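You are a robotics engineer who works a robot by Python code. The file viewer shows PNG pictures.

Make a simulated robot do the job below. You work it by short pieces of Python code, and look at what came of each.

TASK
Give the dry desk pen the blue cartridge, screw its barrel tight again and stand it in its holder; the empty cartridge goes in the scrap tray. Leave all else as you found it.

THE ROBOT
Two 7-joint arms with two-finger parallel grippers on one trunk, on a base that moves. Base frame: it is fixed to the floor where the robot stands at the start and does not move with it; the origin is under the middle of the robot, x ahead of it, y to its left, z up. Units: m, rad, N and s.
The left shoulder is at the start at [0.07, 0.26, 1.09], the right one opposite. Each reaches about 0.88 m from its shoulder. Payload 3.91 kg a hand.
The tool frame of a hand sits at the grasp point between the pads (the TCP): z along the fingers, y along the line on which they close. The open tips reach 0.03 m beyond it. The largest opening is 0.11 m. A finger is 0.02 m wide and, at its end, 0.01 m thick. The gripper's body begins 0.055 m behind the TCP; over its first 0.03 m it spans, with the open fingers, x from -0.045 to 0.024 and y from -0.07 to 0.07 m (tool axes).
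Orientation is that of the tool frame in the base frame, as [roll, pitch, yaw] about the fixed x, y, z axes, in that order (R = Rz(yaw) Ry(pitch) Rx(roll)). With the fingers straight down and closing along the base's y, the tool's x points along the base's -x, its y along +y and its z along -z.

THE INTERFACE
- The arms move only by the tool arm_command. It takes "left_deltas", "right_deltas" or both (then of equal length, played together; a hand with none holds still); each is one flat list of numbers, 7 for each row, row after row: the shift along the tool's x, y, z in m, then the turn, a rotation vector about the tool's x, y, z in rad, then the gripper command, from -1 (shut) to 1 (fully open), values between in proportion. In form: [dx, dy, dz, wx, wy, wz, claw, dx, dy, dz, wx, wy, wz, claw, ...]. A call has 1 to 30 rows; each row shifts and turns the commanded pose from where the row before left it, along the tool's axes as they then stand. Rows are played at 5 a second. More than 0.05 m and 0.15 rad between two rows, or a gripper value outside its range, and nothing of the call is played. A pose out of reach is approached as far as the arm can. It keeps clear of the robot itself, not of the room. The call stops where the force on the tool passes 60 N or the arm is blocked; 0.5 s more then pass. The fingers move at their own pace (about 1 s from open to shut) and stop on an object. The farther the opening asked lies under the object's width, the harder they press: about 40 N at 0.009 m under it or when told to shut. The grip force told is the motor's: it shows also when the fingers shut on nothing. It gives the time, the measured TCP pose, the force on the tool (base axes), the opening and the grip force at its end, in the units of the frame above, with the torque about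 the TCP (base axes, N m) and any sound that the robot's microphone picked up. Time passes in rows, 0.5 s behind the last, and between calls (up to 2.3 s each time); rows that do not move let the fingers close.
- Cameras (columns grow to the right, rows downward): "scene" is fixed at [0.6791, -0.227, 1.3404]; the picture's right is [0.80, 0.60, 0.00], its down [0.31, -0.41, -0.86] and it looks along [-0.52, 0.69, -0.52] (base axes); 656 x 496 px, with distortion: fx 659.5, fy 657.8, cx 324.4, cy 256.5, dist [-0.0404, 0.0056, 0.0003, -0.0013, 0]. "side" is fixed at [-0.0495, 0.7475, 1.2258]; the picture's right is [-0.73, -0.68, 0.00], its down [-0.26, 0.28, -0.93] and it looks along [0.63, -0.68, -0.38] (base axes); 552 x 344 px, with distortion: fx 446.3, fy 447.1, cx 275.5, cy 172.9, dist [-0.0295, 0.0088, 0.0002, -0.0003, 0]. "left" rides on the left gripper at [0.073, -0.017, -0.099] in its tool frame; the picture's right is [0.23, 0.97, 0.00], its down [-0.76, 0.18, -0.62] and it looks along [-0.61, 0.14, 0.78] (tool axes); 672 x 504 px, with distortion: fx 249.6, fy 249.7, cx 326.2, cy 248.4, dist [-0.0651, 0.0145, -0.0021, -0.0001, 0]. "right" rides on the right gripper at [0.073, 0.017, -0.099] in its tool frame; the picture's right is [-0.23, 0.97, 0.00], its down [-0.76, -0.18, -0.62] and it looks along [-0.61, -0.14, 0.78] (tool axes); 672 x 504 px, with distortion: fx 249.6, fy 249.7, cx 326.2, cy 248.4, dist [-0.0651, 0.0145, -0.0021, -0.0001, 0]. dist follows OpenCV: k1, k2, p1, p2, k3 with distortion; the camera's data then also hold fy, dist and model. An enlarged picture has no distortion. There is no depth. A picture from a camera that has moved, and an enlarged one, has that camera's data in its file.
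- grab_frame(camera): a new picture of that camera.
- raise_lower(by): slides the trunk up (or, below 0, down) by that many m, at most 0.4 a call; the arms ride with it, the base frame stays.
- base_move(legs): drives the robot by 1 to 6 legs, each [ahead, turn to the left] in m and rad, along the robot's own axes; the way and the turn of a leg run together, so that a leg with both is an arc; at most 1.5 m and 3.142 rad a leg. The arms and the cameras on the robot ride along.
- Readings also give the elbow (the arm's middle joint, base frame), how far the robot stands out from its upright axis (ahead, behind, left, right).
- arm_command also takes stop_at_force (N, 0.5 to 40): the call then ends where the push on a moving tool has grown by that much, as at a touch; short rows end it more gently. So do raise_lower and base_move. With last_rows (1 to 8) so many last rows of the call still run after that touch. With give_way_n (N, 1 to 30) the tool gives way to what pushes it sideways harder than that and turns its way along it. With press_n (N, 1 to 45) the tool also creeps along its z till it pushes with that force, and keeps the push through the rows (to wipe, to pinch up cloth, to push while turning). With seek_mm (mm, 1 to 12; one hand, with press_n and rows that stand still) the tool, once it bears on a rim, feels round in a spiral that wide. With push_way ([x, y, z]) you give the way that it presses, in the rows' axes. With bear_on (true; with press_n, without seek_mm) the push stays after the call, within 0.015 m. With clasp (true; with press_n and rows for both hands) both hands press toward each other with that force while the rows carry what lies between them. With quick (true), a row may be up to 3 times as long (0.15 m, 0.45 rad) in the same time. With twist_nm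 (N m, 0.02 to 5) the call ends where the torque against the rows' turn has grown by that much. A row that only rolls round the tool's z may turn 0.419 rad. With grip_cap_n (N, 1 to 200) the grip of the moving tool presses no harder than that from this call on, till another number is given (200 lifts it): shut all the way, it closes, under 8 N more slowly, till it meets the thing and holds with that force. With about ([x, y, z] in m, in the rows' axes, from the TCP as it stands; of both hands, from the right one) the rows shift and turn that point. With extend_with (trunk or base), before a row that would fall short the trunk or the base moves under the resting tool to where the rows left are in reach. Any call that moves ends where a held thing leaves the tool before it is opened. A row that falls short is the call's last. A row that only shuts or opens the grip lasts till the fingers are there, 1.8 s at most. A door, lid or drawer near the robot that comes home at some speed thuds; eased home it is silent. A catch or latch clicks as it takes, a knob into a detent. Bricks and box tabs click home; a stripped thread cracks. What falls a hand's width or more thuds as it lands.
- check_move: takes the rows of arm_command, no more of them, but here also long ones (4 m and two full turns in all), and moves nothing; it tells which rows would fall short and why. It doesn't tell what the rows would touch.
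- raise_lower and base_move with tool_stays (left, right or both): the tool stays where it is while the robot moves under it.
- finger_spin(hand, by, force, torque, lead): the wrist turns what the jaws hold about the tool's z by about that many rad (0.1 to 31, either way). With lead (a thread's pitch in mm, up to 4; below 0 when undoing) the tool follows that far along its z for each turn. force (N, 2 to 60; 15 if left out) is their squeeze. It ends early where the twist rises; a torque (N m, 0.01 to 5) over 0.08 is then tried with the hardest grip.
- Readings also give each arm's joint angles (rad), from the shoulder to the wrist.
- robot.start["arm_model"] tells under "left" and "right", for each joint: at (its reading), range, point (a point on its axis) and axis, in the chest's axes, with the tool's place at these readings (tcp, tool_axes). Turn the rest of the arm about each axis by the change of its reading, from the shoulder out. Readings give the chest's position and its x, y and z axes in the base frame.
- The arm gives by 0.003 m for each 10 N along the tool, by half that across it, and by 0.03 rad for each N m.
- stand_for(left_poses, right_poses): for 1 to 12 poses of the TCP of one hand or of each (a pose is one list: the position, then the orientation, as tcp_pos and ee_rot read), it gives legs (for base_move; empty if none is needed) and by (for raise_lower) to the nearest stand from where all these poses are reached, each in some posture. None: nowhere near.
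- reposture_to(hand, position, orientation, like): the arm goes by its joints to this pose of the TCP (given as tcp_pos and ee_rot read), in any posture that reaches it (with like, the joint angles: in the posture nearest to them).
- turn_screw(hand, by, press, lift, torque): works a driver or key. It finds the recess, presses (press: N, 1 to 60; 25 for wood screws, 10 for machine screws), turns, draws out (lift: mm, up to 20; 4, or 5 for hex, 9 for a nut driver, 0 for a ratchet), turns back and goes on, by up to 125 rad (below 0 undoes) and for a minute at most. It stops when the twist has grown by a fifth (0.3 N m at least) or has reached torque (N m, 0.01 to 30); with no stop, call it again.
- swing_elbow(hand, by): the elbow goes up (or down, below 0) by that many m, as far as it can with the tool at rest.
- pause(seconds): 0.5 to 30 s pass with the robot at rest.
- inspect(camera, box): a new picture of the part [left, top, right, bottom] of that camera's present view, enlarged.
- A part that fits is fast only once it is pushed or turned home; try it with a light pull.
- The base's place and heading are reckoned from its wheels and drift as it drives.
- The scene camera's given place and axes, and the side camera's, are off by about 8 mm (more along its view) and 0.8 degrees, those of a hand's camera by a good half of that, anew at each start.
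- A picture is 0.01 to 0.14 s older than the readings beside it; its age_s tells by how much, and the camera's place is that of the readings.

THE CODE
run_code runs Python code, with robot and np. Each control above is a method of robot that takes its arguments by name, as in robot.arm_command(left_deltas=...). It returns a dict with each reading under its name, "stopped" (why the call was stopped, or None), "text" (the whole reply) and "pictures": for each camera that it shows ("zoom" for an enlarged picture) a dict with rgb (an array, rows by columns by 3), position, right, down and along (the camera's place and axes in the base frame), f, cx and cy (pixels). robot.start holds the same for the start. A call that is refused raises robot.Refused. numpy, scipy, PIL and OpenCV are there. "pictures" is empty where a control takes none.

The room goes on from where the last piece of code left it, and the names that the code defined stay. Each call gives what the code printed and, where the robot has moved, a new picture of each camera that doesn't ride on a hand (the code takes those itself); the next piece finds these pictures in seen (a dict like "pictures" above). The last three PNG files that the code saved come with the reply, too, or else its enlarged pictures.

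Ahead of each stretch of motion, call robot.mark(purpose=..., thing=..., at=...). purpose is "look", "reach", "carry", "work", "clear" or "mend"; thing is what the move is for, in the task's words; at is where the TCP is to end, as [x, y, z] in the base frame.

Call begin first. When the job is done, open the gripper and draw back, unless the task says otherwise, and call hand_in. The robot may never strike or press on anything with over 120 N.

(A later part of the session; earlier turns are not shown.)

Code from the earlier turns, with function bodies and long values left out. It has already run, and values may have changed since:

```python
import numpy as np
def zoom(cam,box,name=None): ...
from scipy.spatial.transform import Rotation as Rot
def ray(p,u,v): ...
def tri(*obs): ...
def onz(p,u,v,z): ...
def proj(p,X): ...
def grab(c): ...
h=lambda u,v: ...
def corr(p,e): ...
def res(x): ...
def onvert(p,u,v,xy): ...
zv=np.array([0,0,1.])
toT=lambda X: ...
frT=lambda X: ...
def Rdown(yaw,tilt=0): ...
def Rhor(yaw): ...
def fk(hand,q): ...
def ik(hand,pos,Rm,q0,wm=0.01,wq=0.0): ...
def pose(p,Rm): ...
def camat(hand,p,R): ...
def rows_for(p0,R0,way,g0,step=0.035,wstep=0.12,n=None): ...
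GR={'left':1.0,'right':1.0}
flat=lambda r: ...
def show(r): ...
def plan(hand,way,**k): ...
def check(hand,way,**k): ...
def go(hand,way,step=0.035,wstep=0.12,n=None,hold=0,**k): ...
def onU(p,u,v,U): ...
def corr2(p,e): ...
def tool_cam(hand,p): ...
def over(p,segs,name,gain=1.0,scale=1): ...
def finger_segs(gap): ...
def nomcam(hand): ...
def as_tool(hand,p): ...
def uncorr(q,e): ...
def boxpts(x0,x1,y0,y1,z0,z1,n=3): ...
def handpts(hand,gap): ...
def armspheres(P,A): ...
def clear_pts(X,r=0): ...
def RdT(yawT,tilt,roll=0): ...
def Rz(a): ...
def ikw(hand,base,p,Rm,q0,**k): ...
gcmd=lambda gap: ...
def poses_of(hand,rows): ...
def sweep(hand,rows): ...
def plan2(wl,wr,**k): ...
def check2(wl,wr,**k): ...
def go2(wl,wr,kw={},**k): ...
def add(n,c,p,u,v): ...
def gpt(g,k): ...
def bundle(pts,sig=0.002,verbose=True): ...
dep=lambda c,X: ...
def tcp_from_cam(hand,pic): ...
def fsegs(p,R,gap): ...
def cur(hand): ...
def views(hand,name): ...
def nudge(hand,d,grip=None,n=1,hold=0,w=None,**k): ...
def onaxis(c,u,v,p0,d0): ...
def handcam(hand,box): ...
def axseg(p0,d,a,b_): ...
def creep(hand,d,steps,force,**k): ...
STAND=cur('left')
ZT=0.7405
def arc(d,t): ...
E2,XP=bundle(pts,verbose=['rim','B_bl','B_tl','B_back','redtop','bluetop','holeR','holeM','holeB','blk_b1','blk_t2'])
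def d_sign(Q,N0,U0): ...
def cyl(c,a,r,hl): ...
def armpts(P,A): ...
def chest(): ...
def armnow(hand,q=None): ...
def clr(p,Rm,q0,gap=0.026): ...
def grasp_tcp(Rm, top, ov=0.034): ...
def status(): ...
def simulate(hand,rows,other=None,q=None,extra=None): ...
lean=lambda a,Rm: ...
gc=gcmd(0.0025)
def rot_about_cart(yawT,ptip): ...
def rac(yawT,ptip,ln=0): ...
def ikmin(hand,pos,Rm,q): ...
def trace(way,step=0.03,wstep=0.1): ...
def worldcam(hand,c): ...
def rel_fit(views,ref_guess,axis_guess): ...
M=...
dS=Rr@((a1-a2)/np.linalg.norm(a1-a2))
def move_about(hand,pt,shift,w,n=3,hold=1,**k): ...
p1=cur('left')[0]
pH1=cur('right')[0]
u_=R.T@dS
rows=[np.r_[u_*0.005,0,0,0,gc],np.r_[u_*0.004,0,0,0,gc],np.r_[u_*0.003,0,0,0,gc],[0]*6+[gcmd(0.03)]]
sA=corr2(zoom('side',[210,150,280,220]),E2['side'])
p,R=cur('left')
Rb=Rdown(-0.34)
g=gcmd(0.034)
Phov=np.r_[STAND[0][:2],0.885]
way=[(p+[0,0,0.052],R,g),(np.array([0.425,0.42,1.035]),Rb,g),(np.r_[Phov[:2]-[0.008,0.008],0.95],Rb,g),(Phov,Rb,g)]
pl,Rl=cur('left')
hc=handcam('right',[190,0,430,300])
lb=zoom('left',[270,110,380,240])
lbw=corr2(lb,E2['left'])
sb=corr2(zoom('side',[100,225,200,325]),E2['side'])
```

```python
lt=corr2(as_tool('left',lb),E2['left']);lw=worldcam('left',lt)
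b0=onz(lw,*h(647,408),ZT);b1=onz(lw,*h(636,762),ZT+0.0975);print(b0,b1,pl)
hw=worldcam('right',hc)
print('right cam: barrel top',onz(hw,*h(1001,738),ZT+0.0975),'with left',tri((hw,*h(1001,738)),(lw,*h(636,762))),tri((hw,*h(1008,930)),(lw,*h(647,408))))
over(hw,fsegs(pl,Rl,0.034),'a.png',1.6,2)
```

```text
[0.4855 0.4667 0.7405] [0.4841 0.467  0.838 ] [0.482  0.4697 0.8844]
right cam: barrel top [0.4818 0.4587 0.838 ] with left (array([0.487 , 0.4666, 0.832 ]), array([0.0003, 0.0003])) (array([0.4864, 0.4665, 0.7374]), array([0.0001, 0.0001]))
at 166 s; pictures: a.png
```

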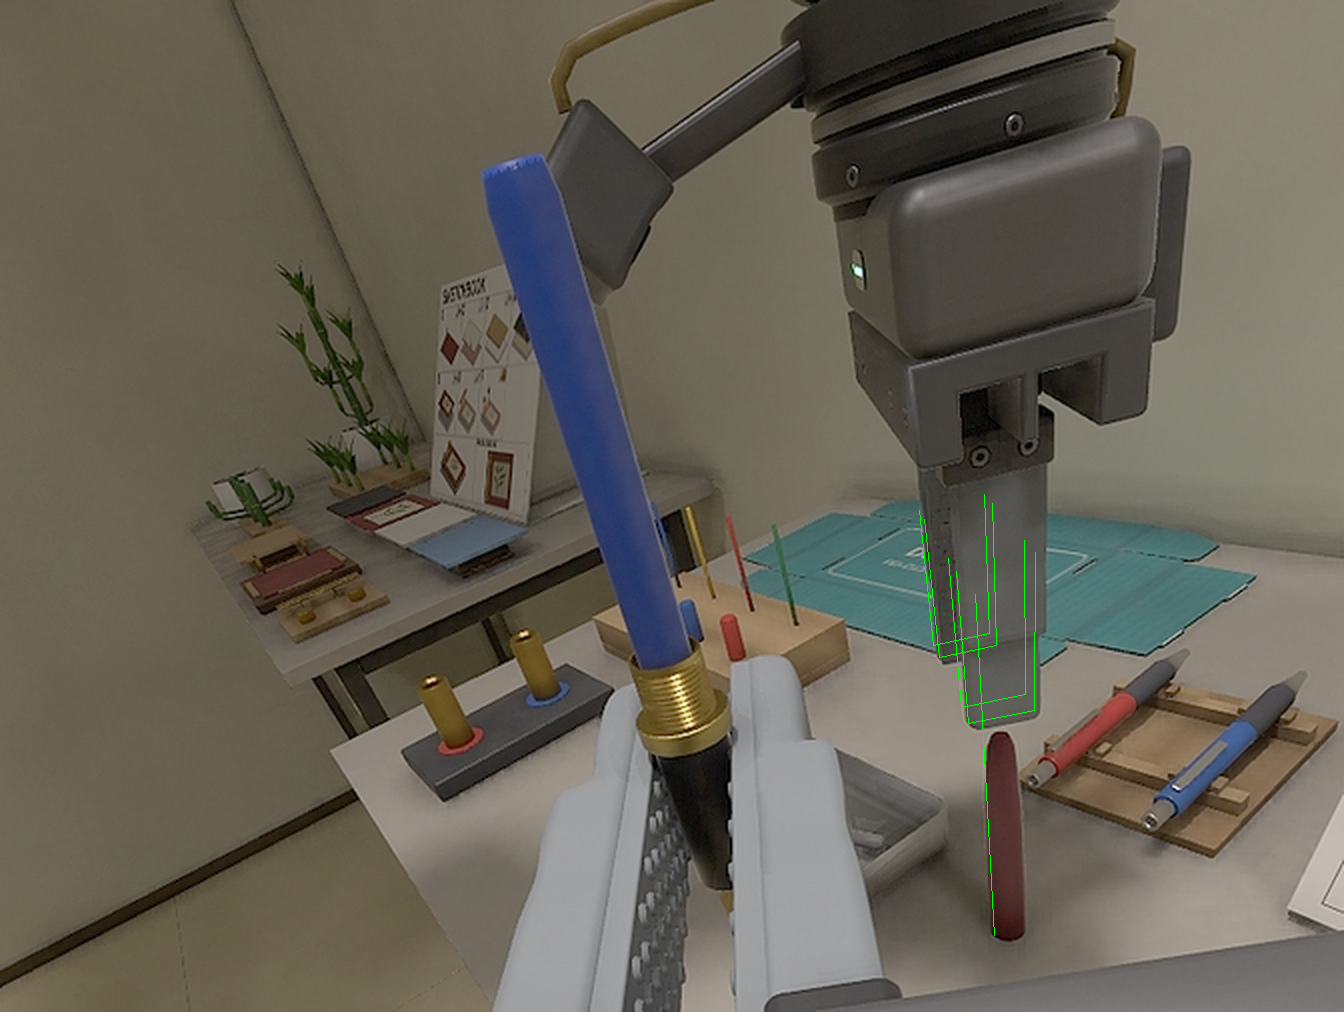

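```python
Pb=np.array([0.4857,0.4667,0.7955])
r=go('left',[(np.r_[Pb[:2],0.86],Rl,g),(Pb,Rl,gcmd(0.028))],step=0.022,hold=1)
pl,Rl=cur('left')
lc=handcam('left',[240,90,420,290]);over(lc,[axseg((0,0,0),(0,0,1),-0.02,0.055)],'c.png',1.6,2)
hb=worldcam('right',handcam('right',[350,150,450,300]));over(hb,fsegs(pl,Rl,0.028),'a.png',1.6,2)
sb=corr2(zoom('side',[110,240,210,335]),E2['side']);over(sb,[],'b.png',1.8,2)
```

```text
t 167.4 stopped: None
left [0.4847, 0.4662, 0.7955] [-3.135, -0.003, 2.806] F [0.4, -0.3, -0.1] T [0.01, -0.01, -0.02] gap 0.0283 0.1 q [-0.988, 2.313, 0.382, 1.796, -0.784, 0.232, 2.059]
right [0.369, 0.356, 0.9246] [-1.711, -1.559, -0.183] F [-0.4, -1.6, -0.7] T [0.01, 0.01, 0.0] gap 0.0097 30.2 q [0.867, -0.284, -1.555, 1.609, 0.225, -0.559, -2.367]
  > left joints allow a turn about the tool's z of: [5.236, -1.047]
at 167 s; pictures: scene, side, c.png, a.png, b.png
```

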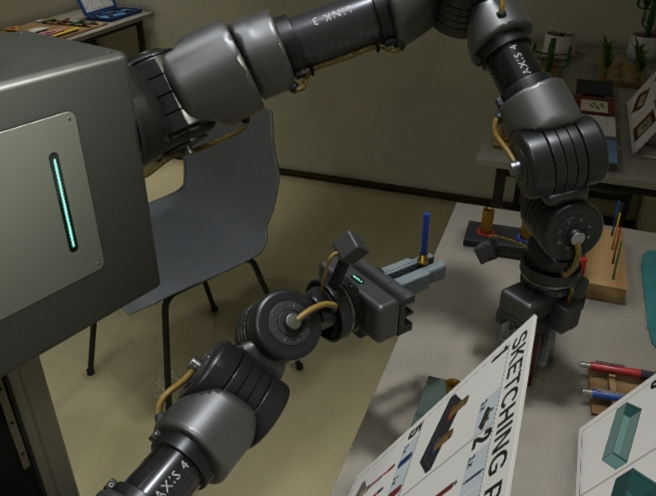

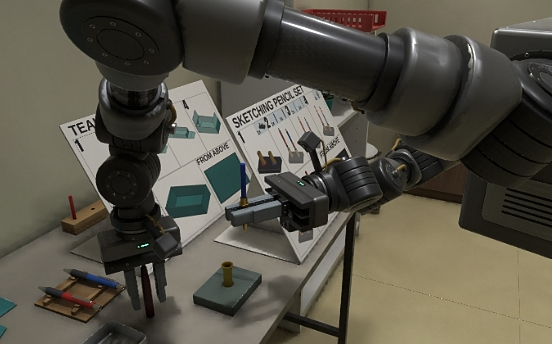

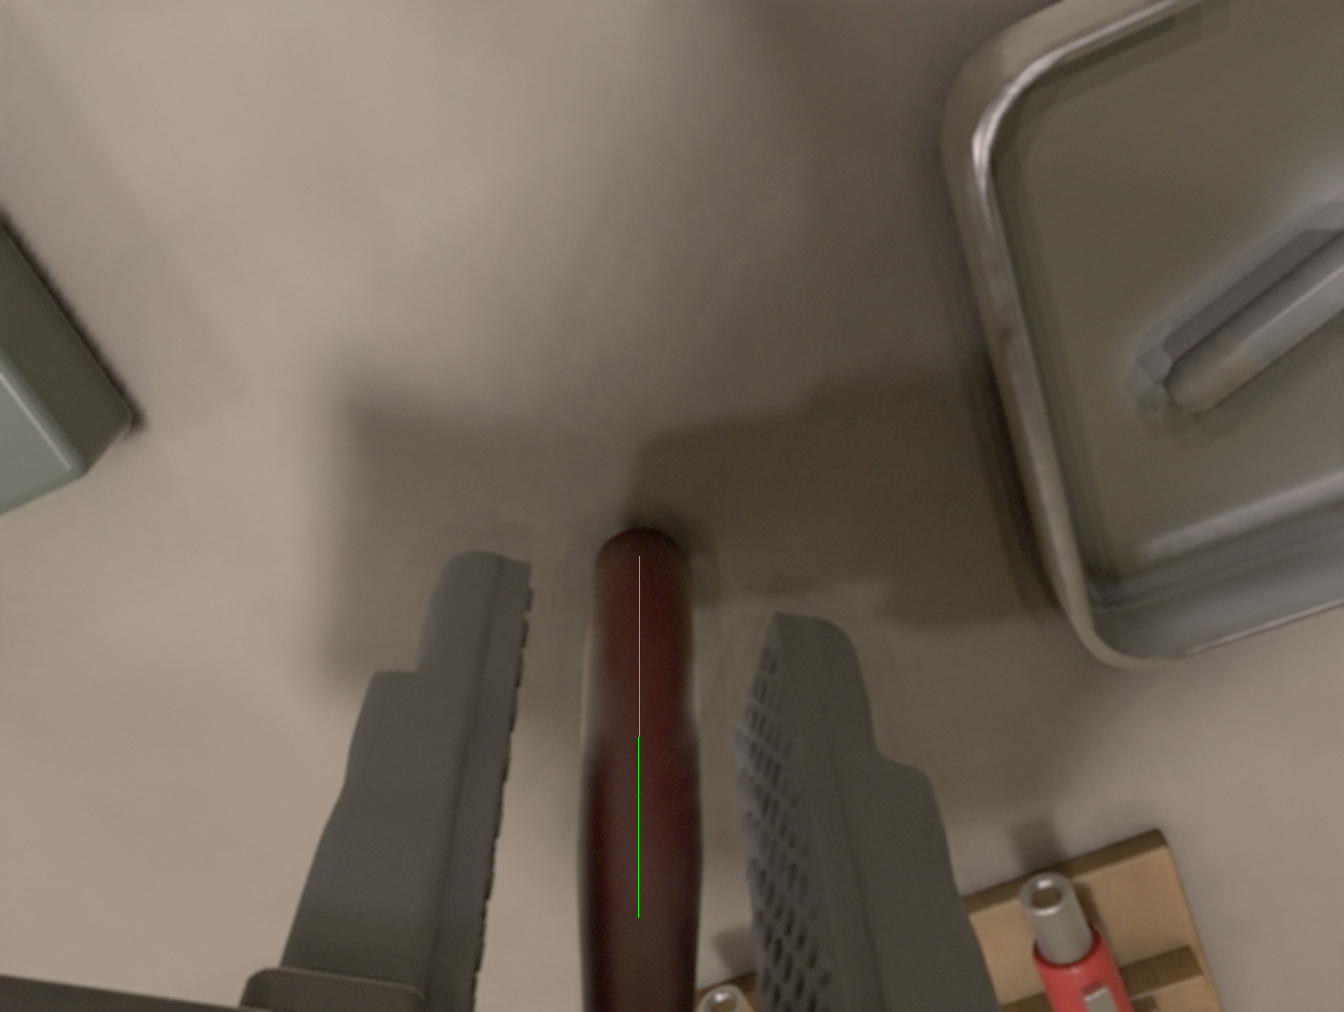

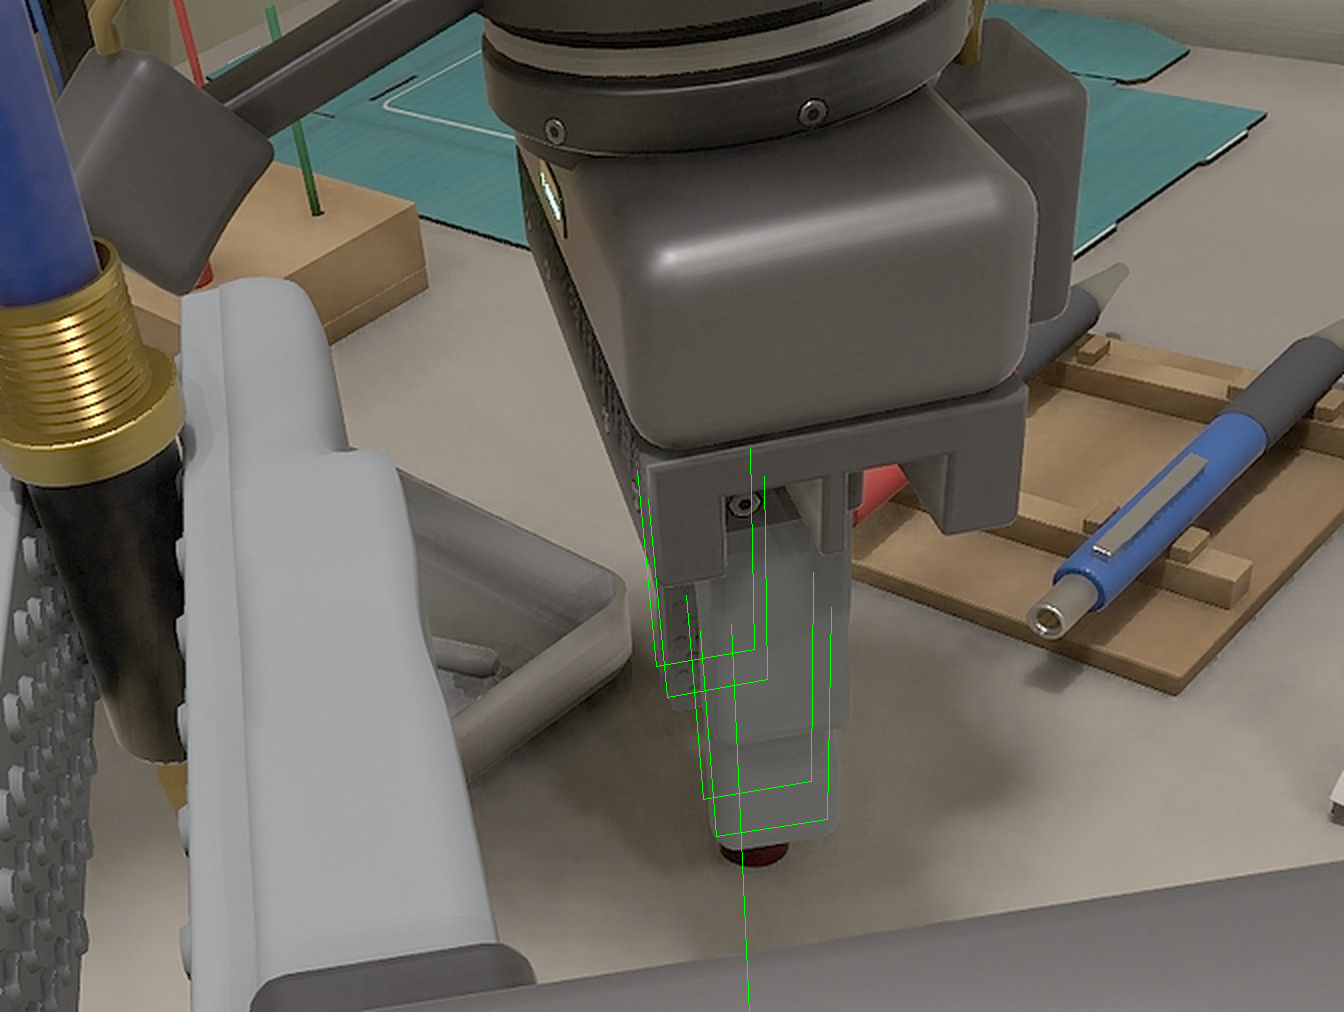

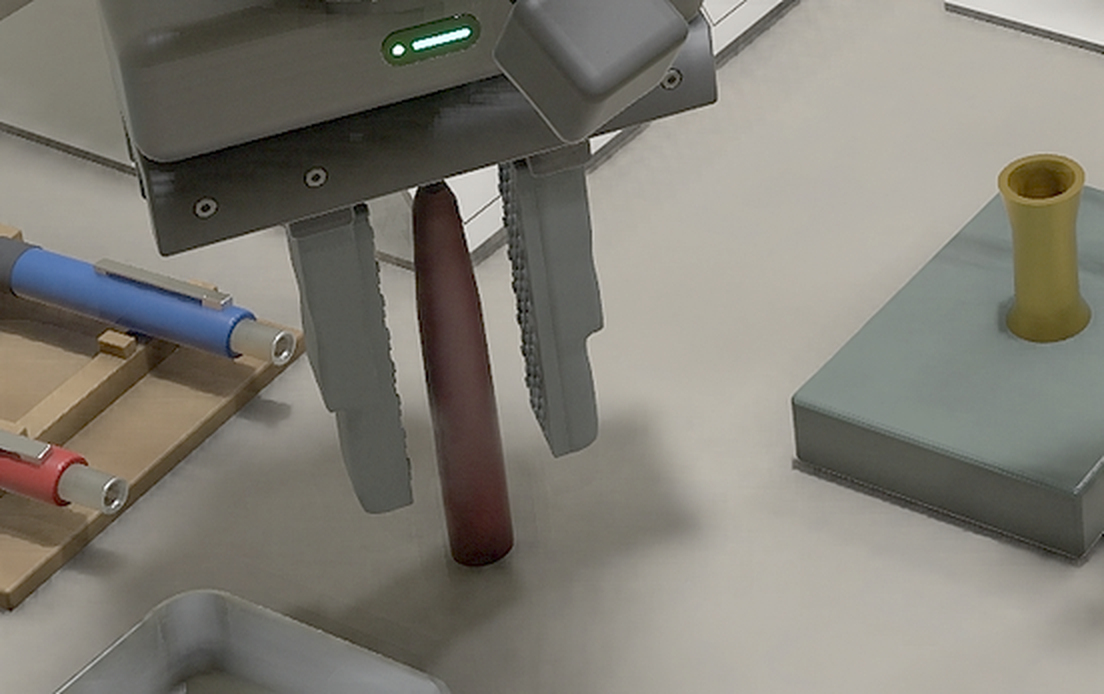

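```python
d=Rl.T@np.array([0.0020,0.0002,0.0])
rows=[np.r_[d,0,0,0,gcmd(0.024)],[0]*6+[gcmd(0.02)],[0]*6+[-1],[0]*6+[-1]]
r=show(robot.arm_command(left_deltas=flat(rows),grip_cap_n=15));GR['left']=-1
lc=handcam('left',[240,90,420,290]);over(lc,[axseg((0,0,0),(0,0,1),-0.02,0.055)],'c.png',1.6,2)
sb=corr2(zoom('side',[110,240,210,335]),E2['side']);over(sb,[],'b.png',1.8,2)
```

```text
t 169.9 stopped: None
left [0.4864, 0.4664, 0.7948] [-3.136, -0.001, 2.805] F [-0.3, -0.2, 0.9] T [0.04, -0.03, 0.01] gap 0.013 11.9 q [-0.991, 2.314, 0.382, 1.789, -0.782, 0.236, 2.058]
right [0.3689, 0.3559, 0.9247] [-1.708, -1.557, -0.185] F [-0.4, -0.2, -0.7] T [0.03, -0.04, -0.01] gap 0.0097 30.3 q [0.867, -0.284, -1.555, 1.609, 0.225, -0.559, -2.367]
  > left joints allow a turn about the tool's z of: [5.061, -1.047]
at 170 s; pictures: scene, side, c.png, b.png
```

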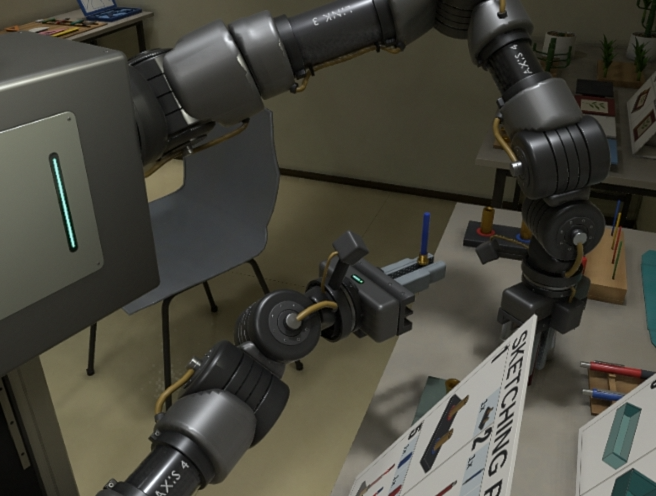

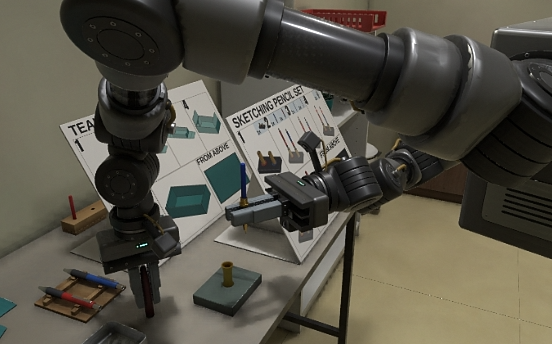

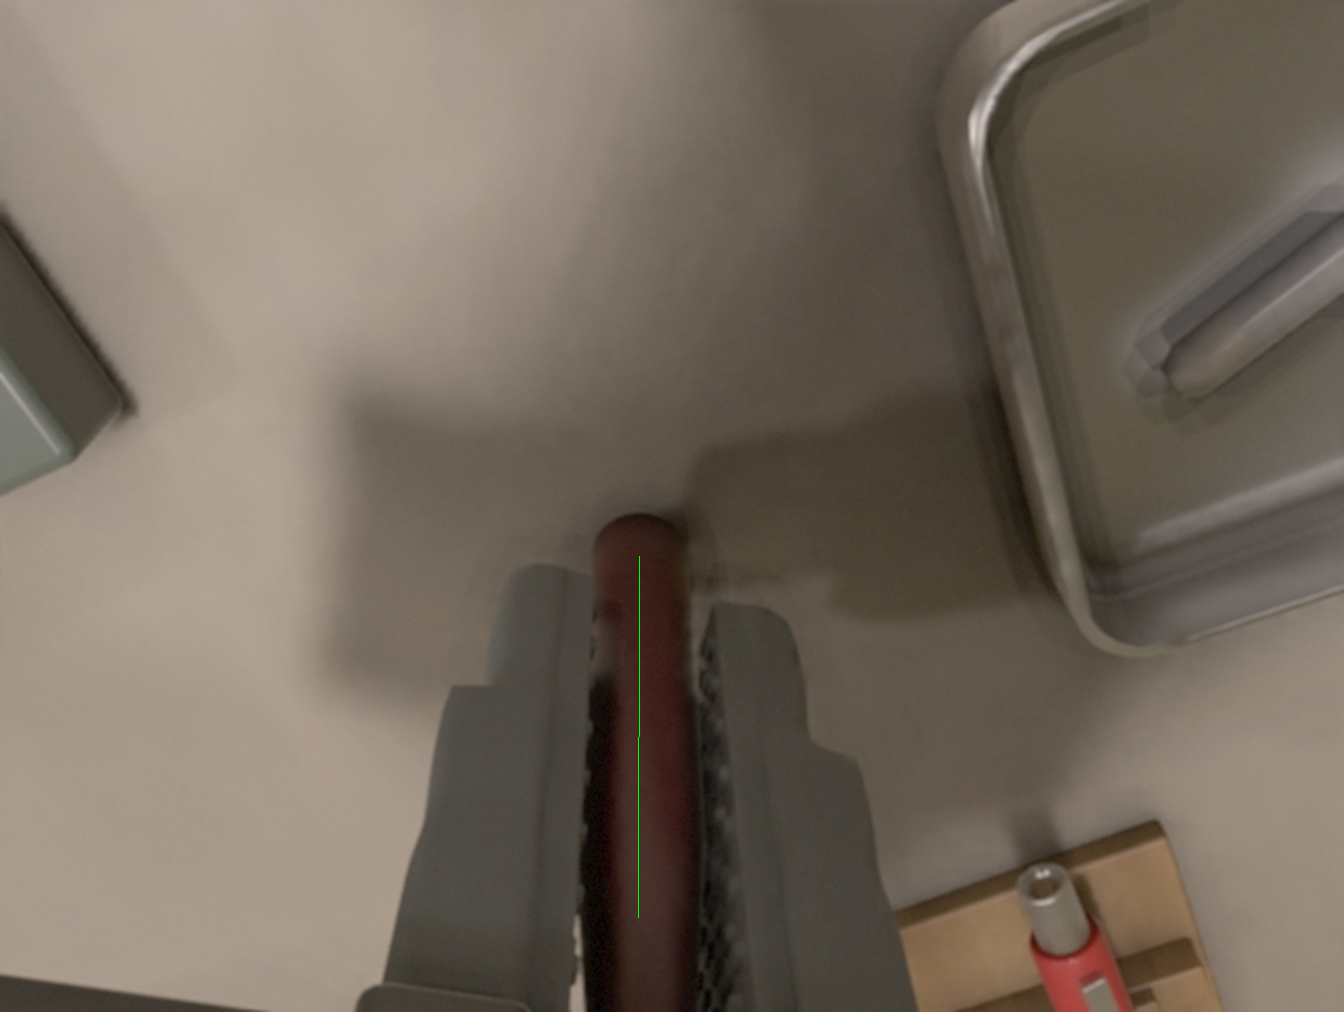

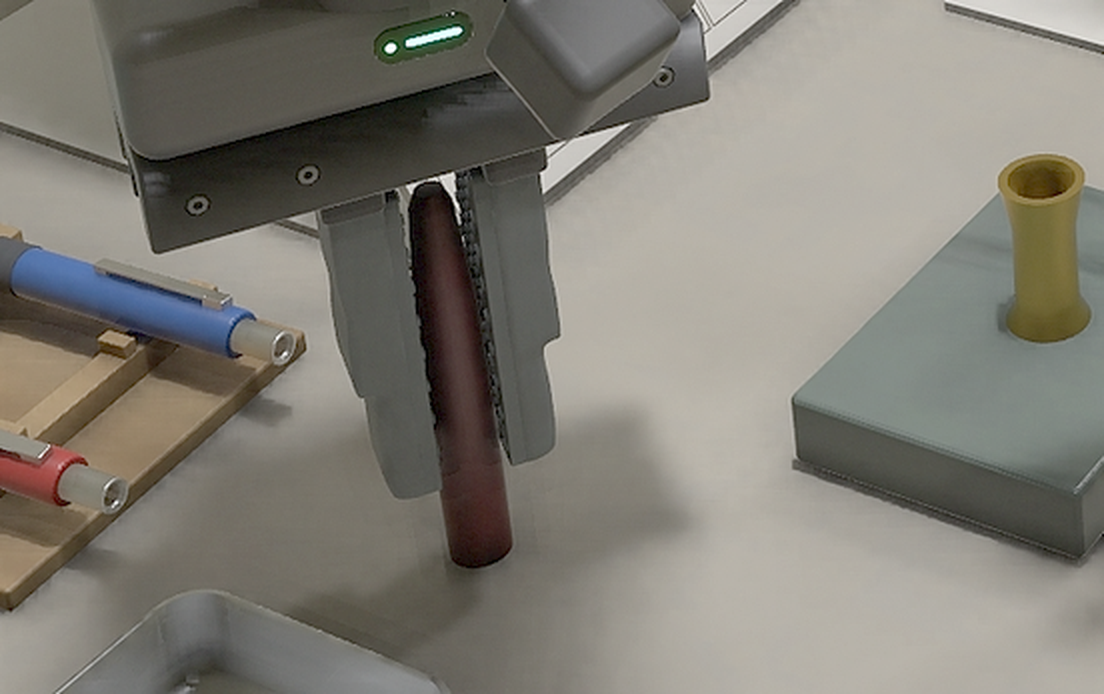

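```python
pl,Rl=cur('left');pr,Rr=cur('right')
ctop=pr+Rr@np.array([0.0755,-0.0002,0.005]);print(ctop)
Rv=Rot.from_rotvec([0,0.006,0]).as_matrix()@Rdown(-0.34)
Pa=ctop+[0,0,0.006]-Rv[:,2]*0.054
way=[(pl+[0,0,0.05],Rl,-1),(np.array([0.465,0.45,0.97]),Rv,-1),(np.array([0.41,0.40,1.068]),Rv,-1),(Pa+[0.004,0.004,0.012],Rv,-1),(Pa,Rv,-1)]
check('left',way,step=0.03)
robot.mark(purpose="carry",thing="barrel",at=[float(x) for x in Pa-[0,0,0.062]])
r=go('left',way,step=0.03,hold=1)
hc=handcam('right',[200,0,400,240]);over(hc,[],'a.png',1.6,2)
lc=handcam('left',[280,120,370,230]);over(lc,[],'b.png',1.6,2)
sA=corr2(zoom('side',[205,95,285,215]),E2['side']);over(sA,[],'c.png',1.8,2)
sB=corr2(zoom('scene',[390,160,470,275]),E2['scene'])
```

```text
[0.3713 0.3605 1.0003]
14 rows: every row is in reach
t 173.4 stopped: None
left [0.3723, 0.3581, 1.0609] [3.141, -0.009, 2.8] F [-0.3, 0.6, -0.3] T [-0.01, 0.01, 0.0] gap 0.013 11.8 q [-0.234, 2.405, 0.562, 2.267, -1.11, 0.716, 2.442]
right [0.3689, 0.3557, 0.9248] [-1.677, -1.558, -0.217] F [-0.7, -0.1, -0.9] T [-0.04, -0.03, 0.01] gap 0.0097 31.5 q [0.866, -0.284, -1.555, 1.607, 0.225, -0.557, -2.367]
  > left joints allow a turn about the tool's z of: [5.411, -0.524]
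at 173 s; pictures: scene, side, a.png, b.png, c.png
```

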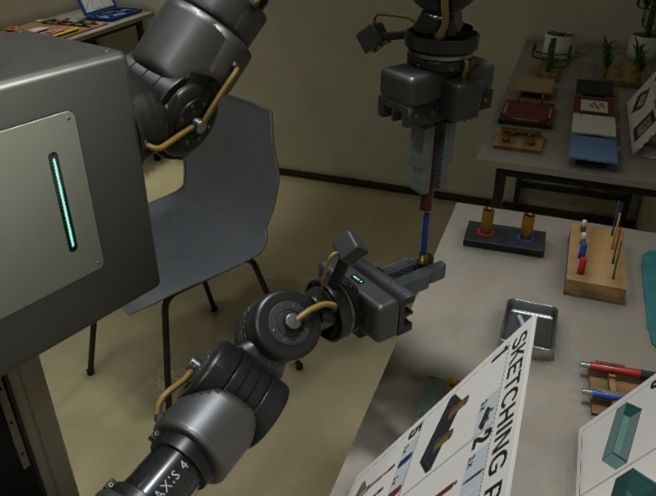

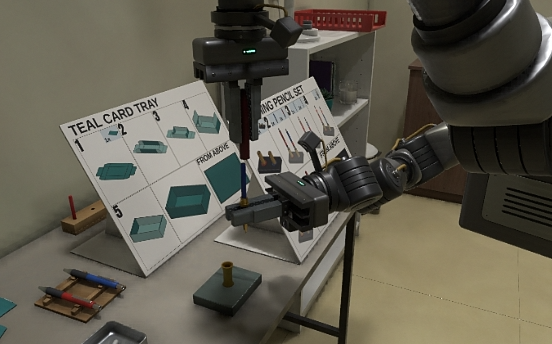

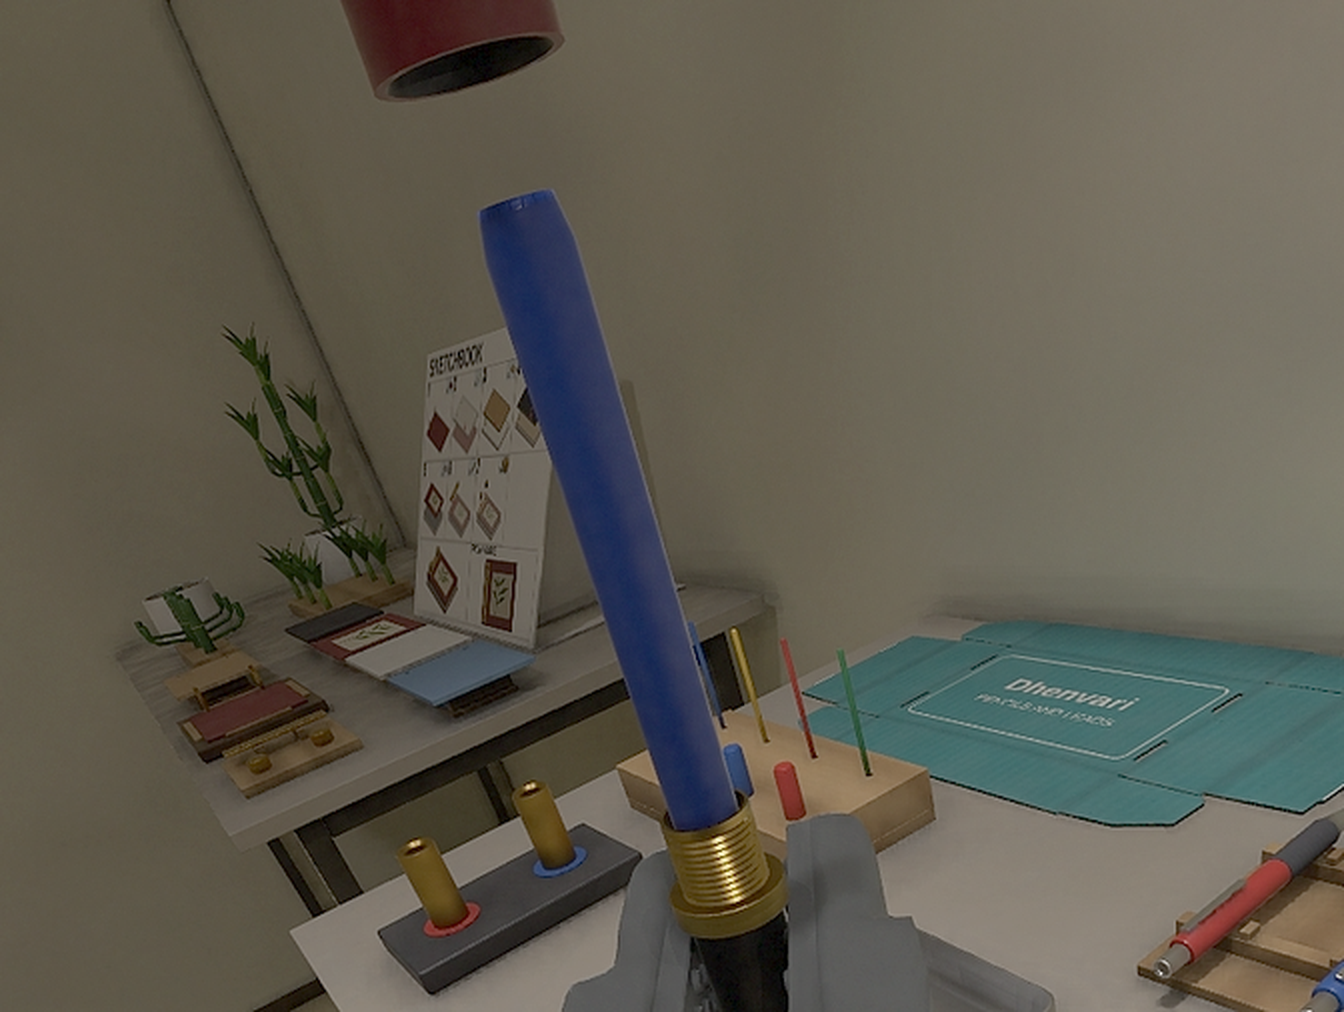

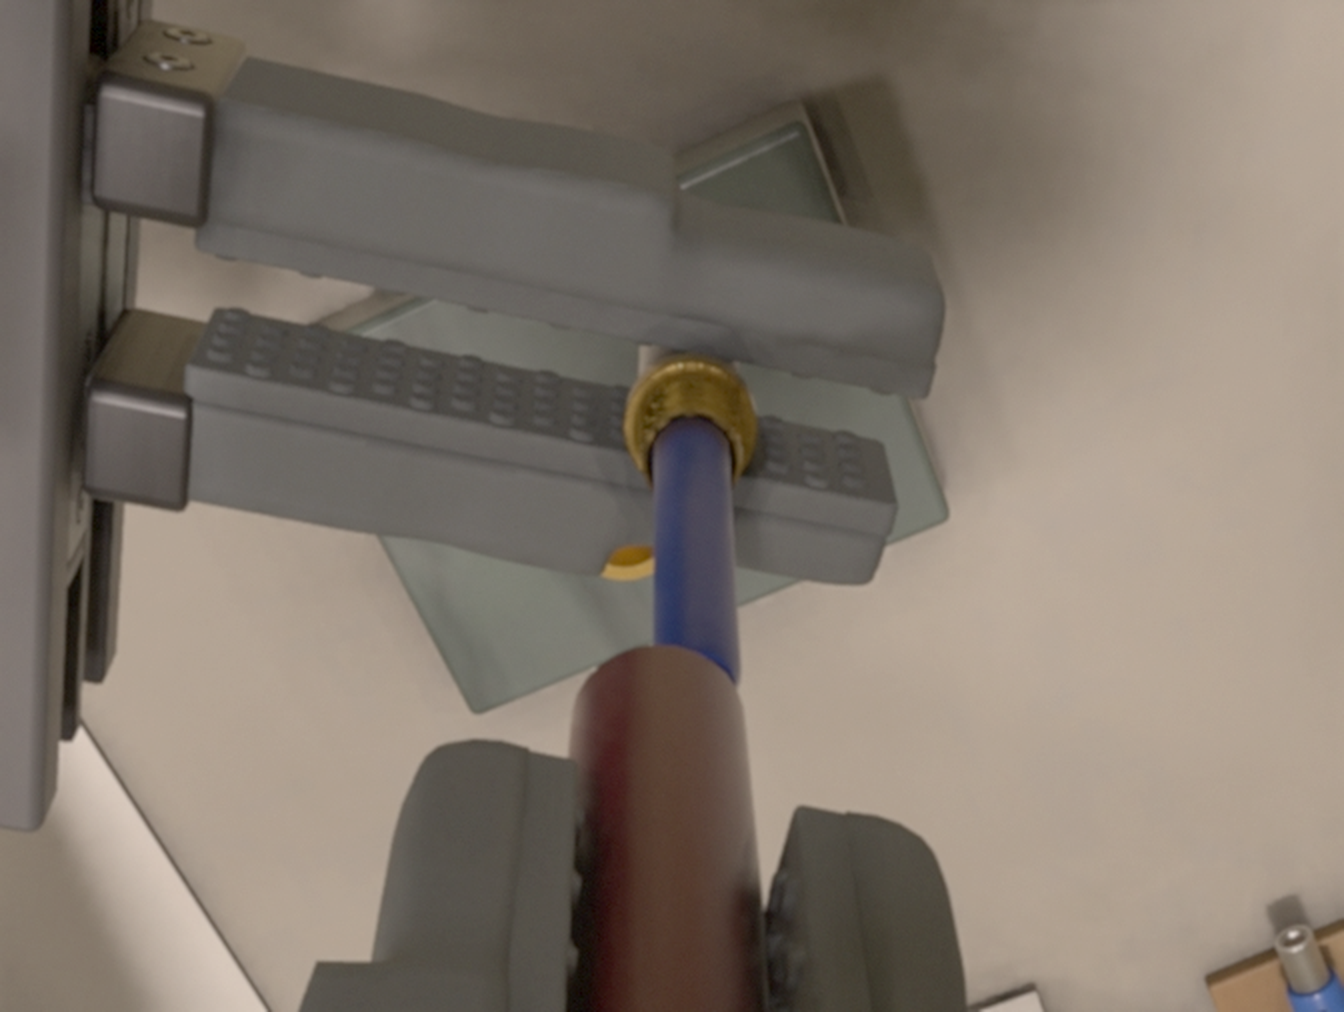

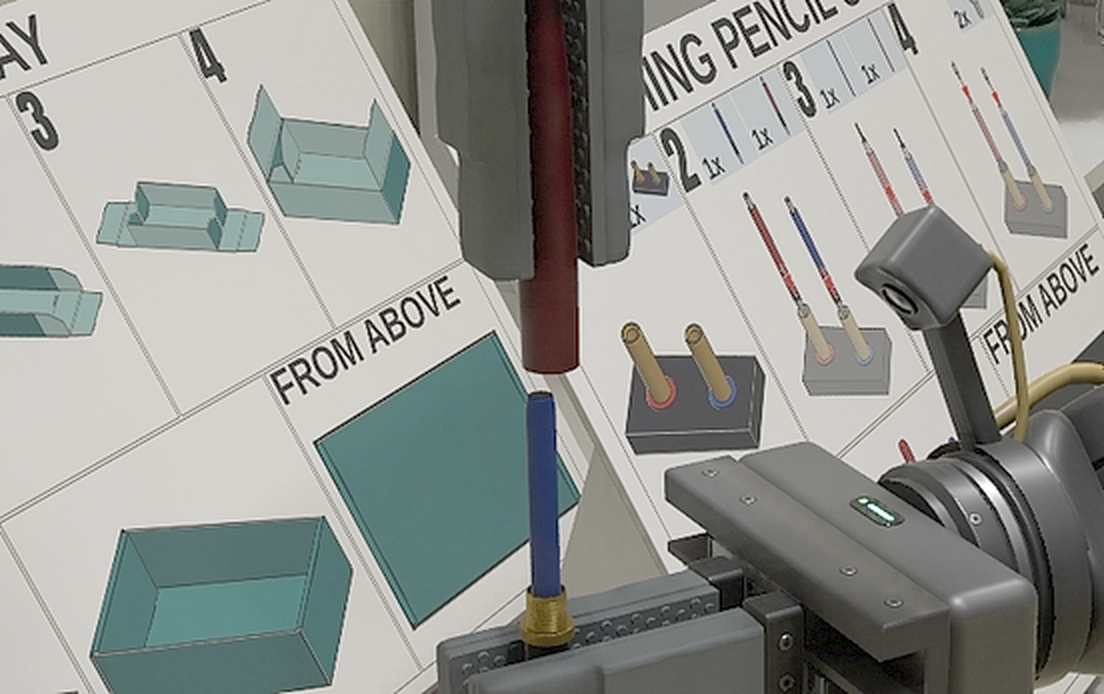

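```python
hw,lw=worldcam('right',hc),worldcam('left',lc)
M,Bm,dB=rel_fit([(hw,(706,812),[(448,0),(468,66)],(468,66)),(lw,(692,455),[(658,715),(663,900)],None),(sA,(545,593),[(549.5,290),(551,365)],(551,366))],np.array([0,0,0.058]),zv)
M,Ct,dC=rel_fit([(hw,(706,812),[(516,200),(706,812)],(516,200)),(lw,(692,455),[(692,460),(697,650)],None),(sA,(545,593),[(540.5,400),(545,590)],(540,396))],np.array([0,0,0.052]),zv)
pl,Rl=cur('left');pr,Rr=cur('right')
print('M',M,'barrel mouth',Bm-M,dB,'hand',-Rl[:,2],'cart top',Ct-M,dC,'H x',Rr[:,0])
over(sB,[axseg(Bm,-Rl[:,2],0,0.09),axseg(M,dC,0,0.052)],'a.png',1.6,2)
```

```text
residual px [ 0.8 -0.4 -0.2 -0.2 -0.3 -0.2  0.9  0.7  0.3  1.1]
residual px [ 0.2  0.   0.  -0.2  0.  -0.3  0.8  0.   0.3  0.9]
M [0.371  0.3626 0.9467] barrel mouth [-0.0004 -0.0034  0.0601] [-0.0234  0.0141  0.9996] hand [ 0.0093 -0.0041  0.9999] cart top [ 0.0004 -0.0003  0.0528] [ 0.0072 -0.0057  1.    ] H x [ 0.0124 -0.0029  0.9999]
at 173 s; pictures: a.png
```

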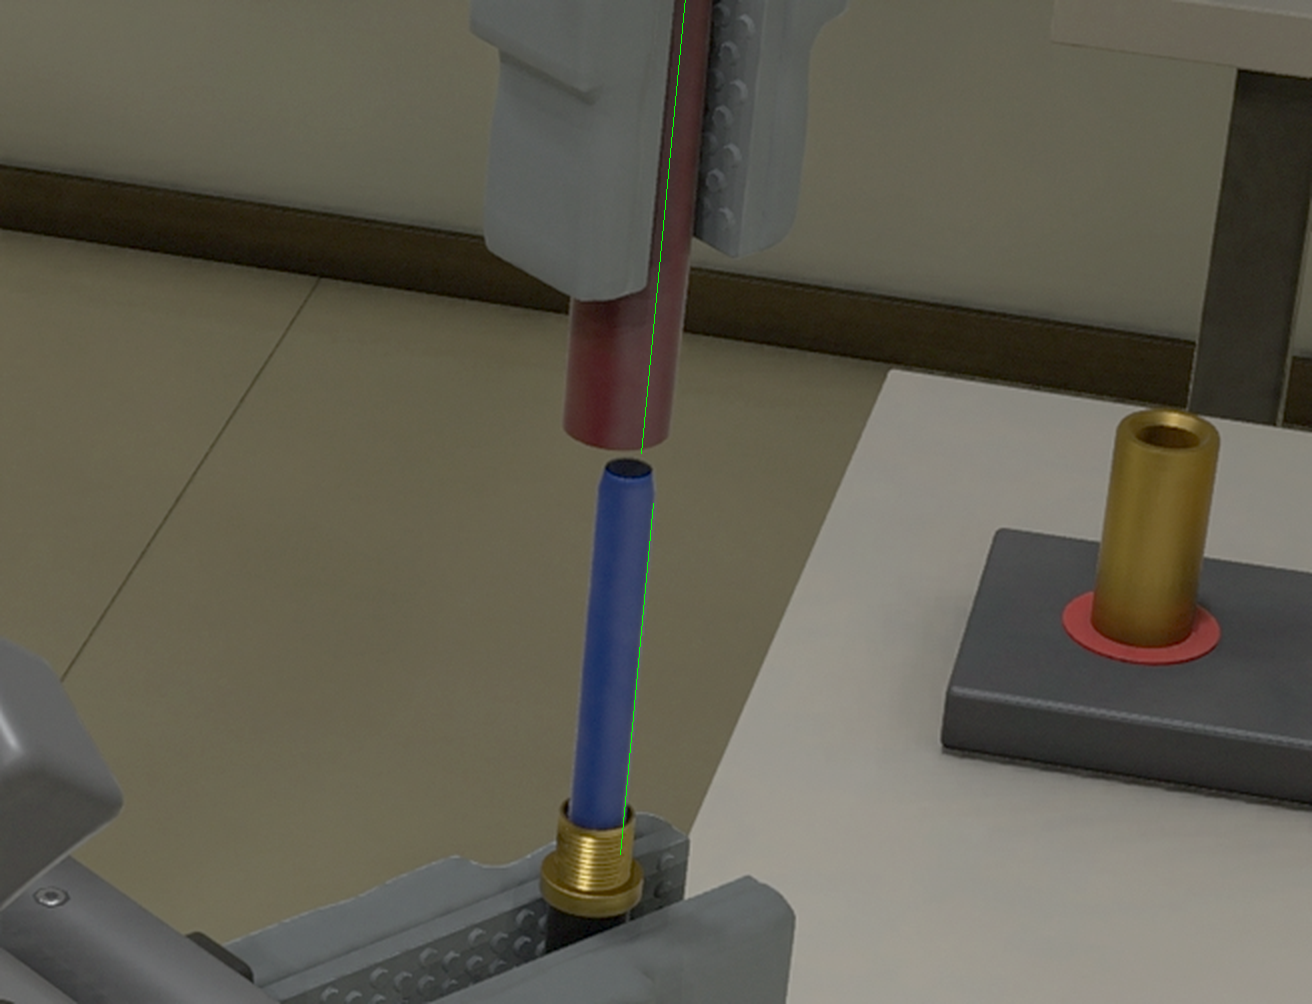

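```python
dS=np.array([0.009,-0.004,1.]);dS/=np.linalg.norm(dS)
rows=[np.r_[Rl.T@np.array([0.0008,0.0031,-0.001]),0,0,0,-1],np.r_[Rl.T@(-dS*0.003),0,0,0,-1]]+[np.r_[Rl.T@(-dS*0.005),0,0,0,-1]]*10+[np.r_[Rl.T@(-dS*0.003),0,0,0,-1]]
robot.mark(purpose="work",thing="barrel",at=[float(x) for x in pl+[0,0.003,-0.069]])
r=show(robot.arm_command(left_deltas=flat(rows),stop_at_force=3.5))
hc=handcam('right',[260,90,380,230]);over(hc,[],'a.png',1.6,2)
lc=handcam('left',[280,120,370,230]);over(lc,[],'b.png',1.6,2)
sA=corr2(zoom('side',[210,150,280,220]),E2['side']);over(sA,[],'c.png',1.8,2)
```

```text
t 176.5 stopped: None
left [0.3714, 0.3628, 1.0046] [3.141, -0.007, 2.8] F [-0.4, -1.0, 0.7] T [-0.04, 0.01, 0.01] gap 0.013 11.6 q [-0.344, 2.358, 0.529, 2.347, -1.049, 0.538, 2.499]
right [0.369, 0.356, 0.9247] [-1.708, -1.558, -0.185] F [0.2, -0.5, -0.6] T [0.01, 0.04, -0.01] gap 0.0097 30.7 q [0.866, -0.284, -1.555, 1.607, 0.225, -0.557, -2.367]
  > left joints allow a turn about the tool's z of: [5.411, -0.524]
at 177 s; pictures: scene, side, a.png, b.png, c.png
```

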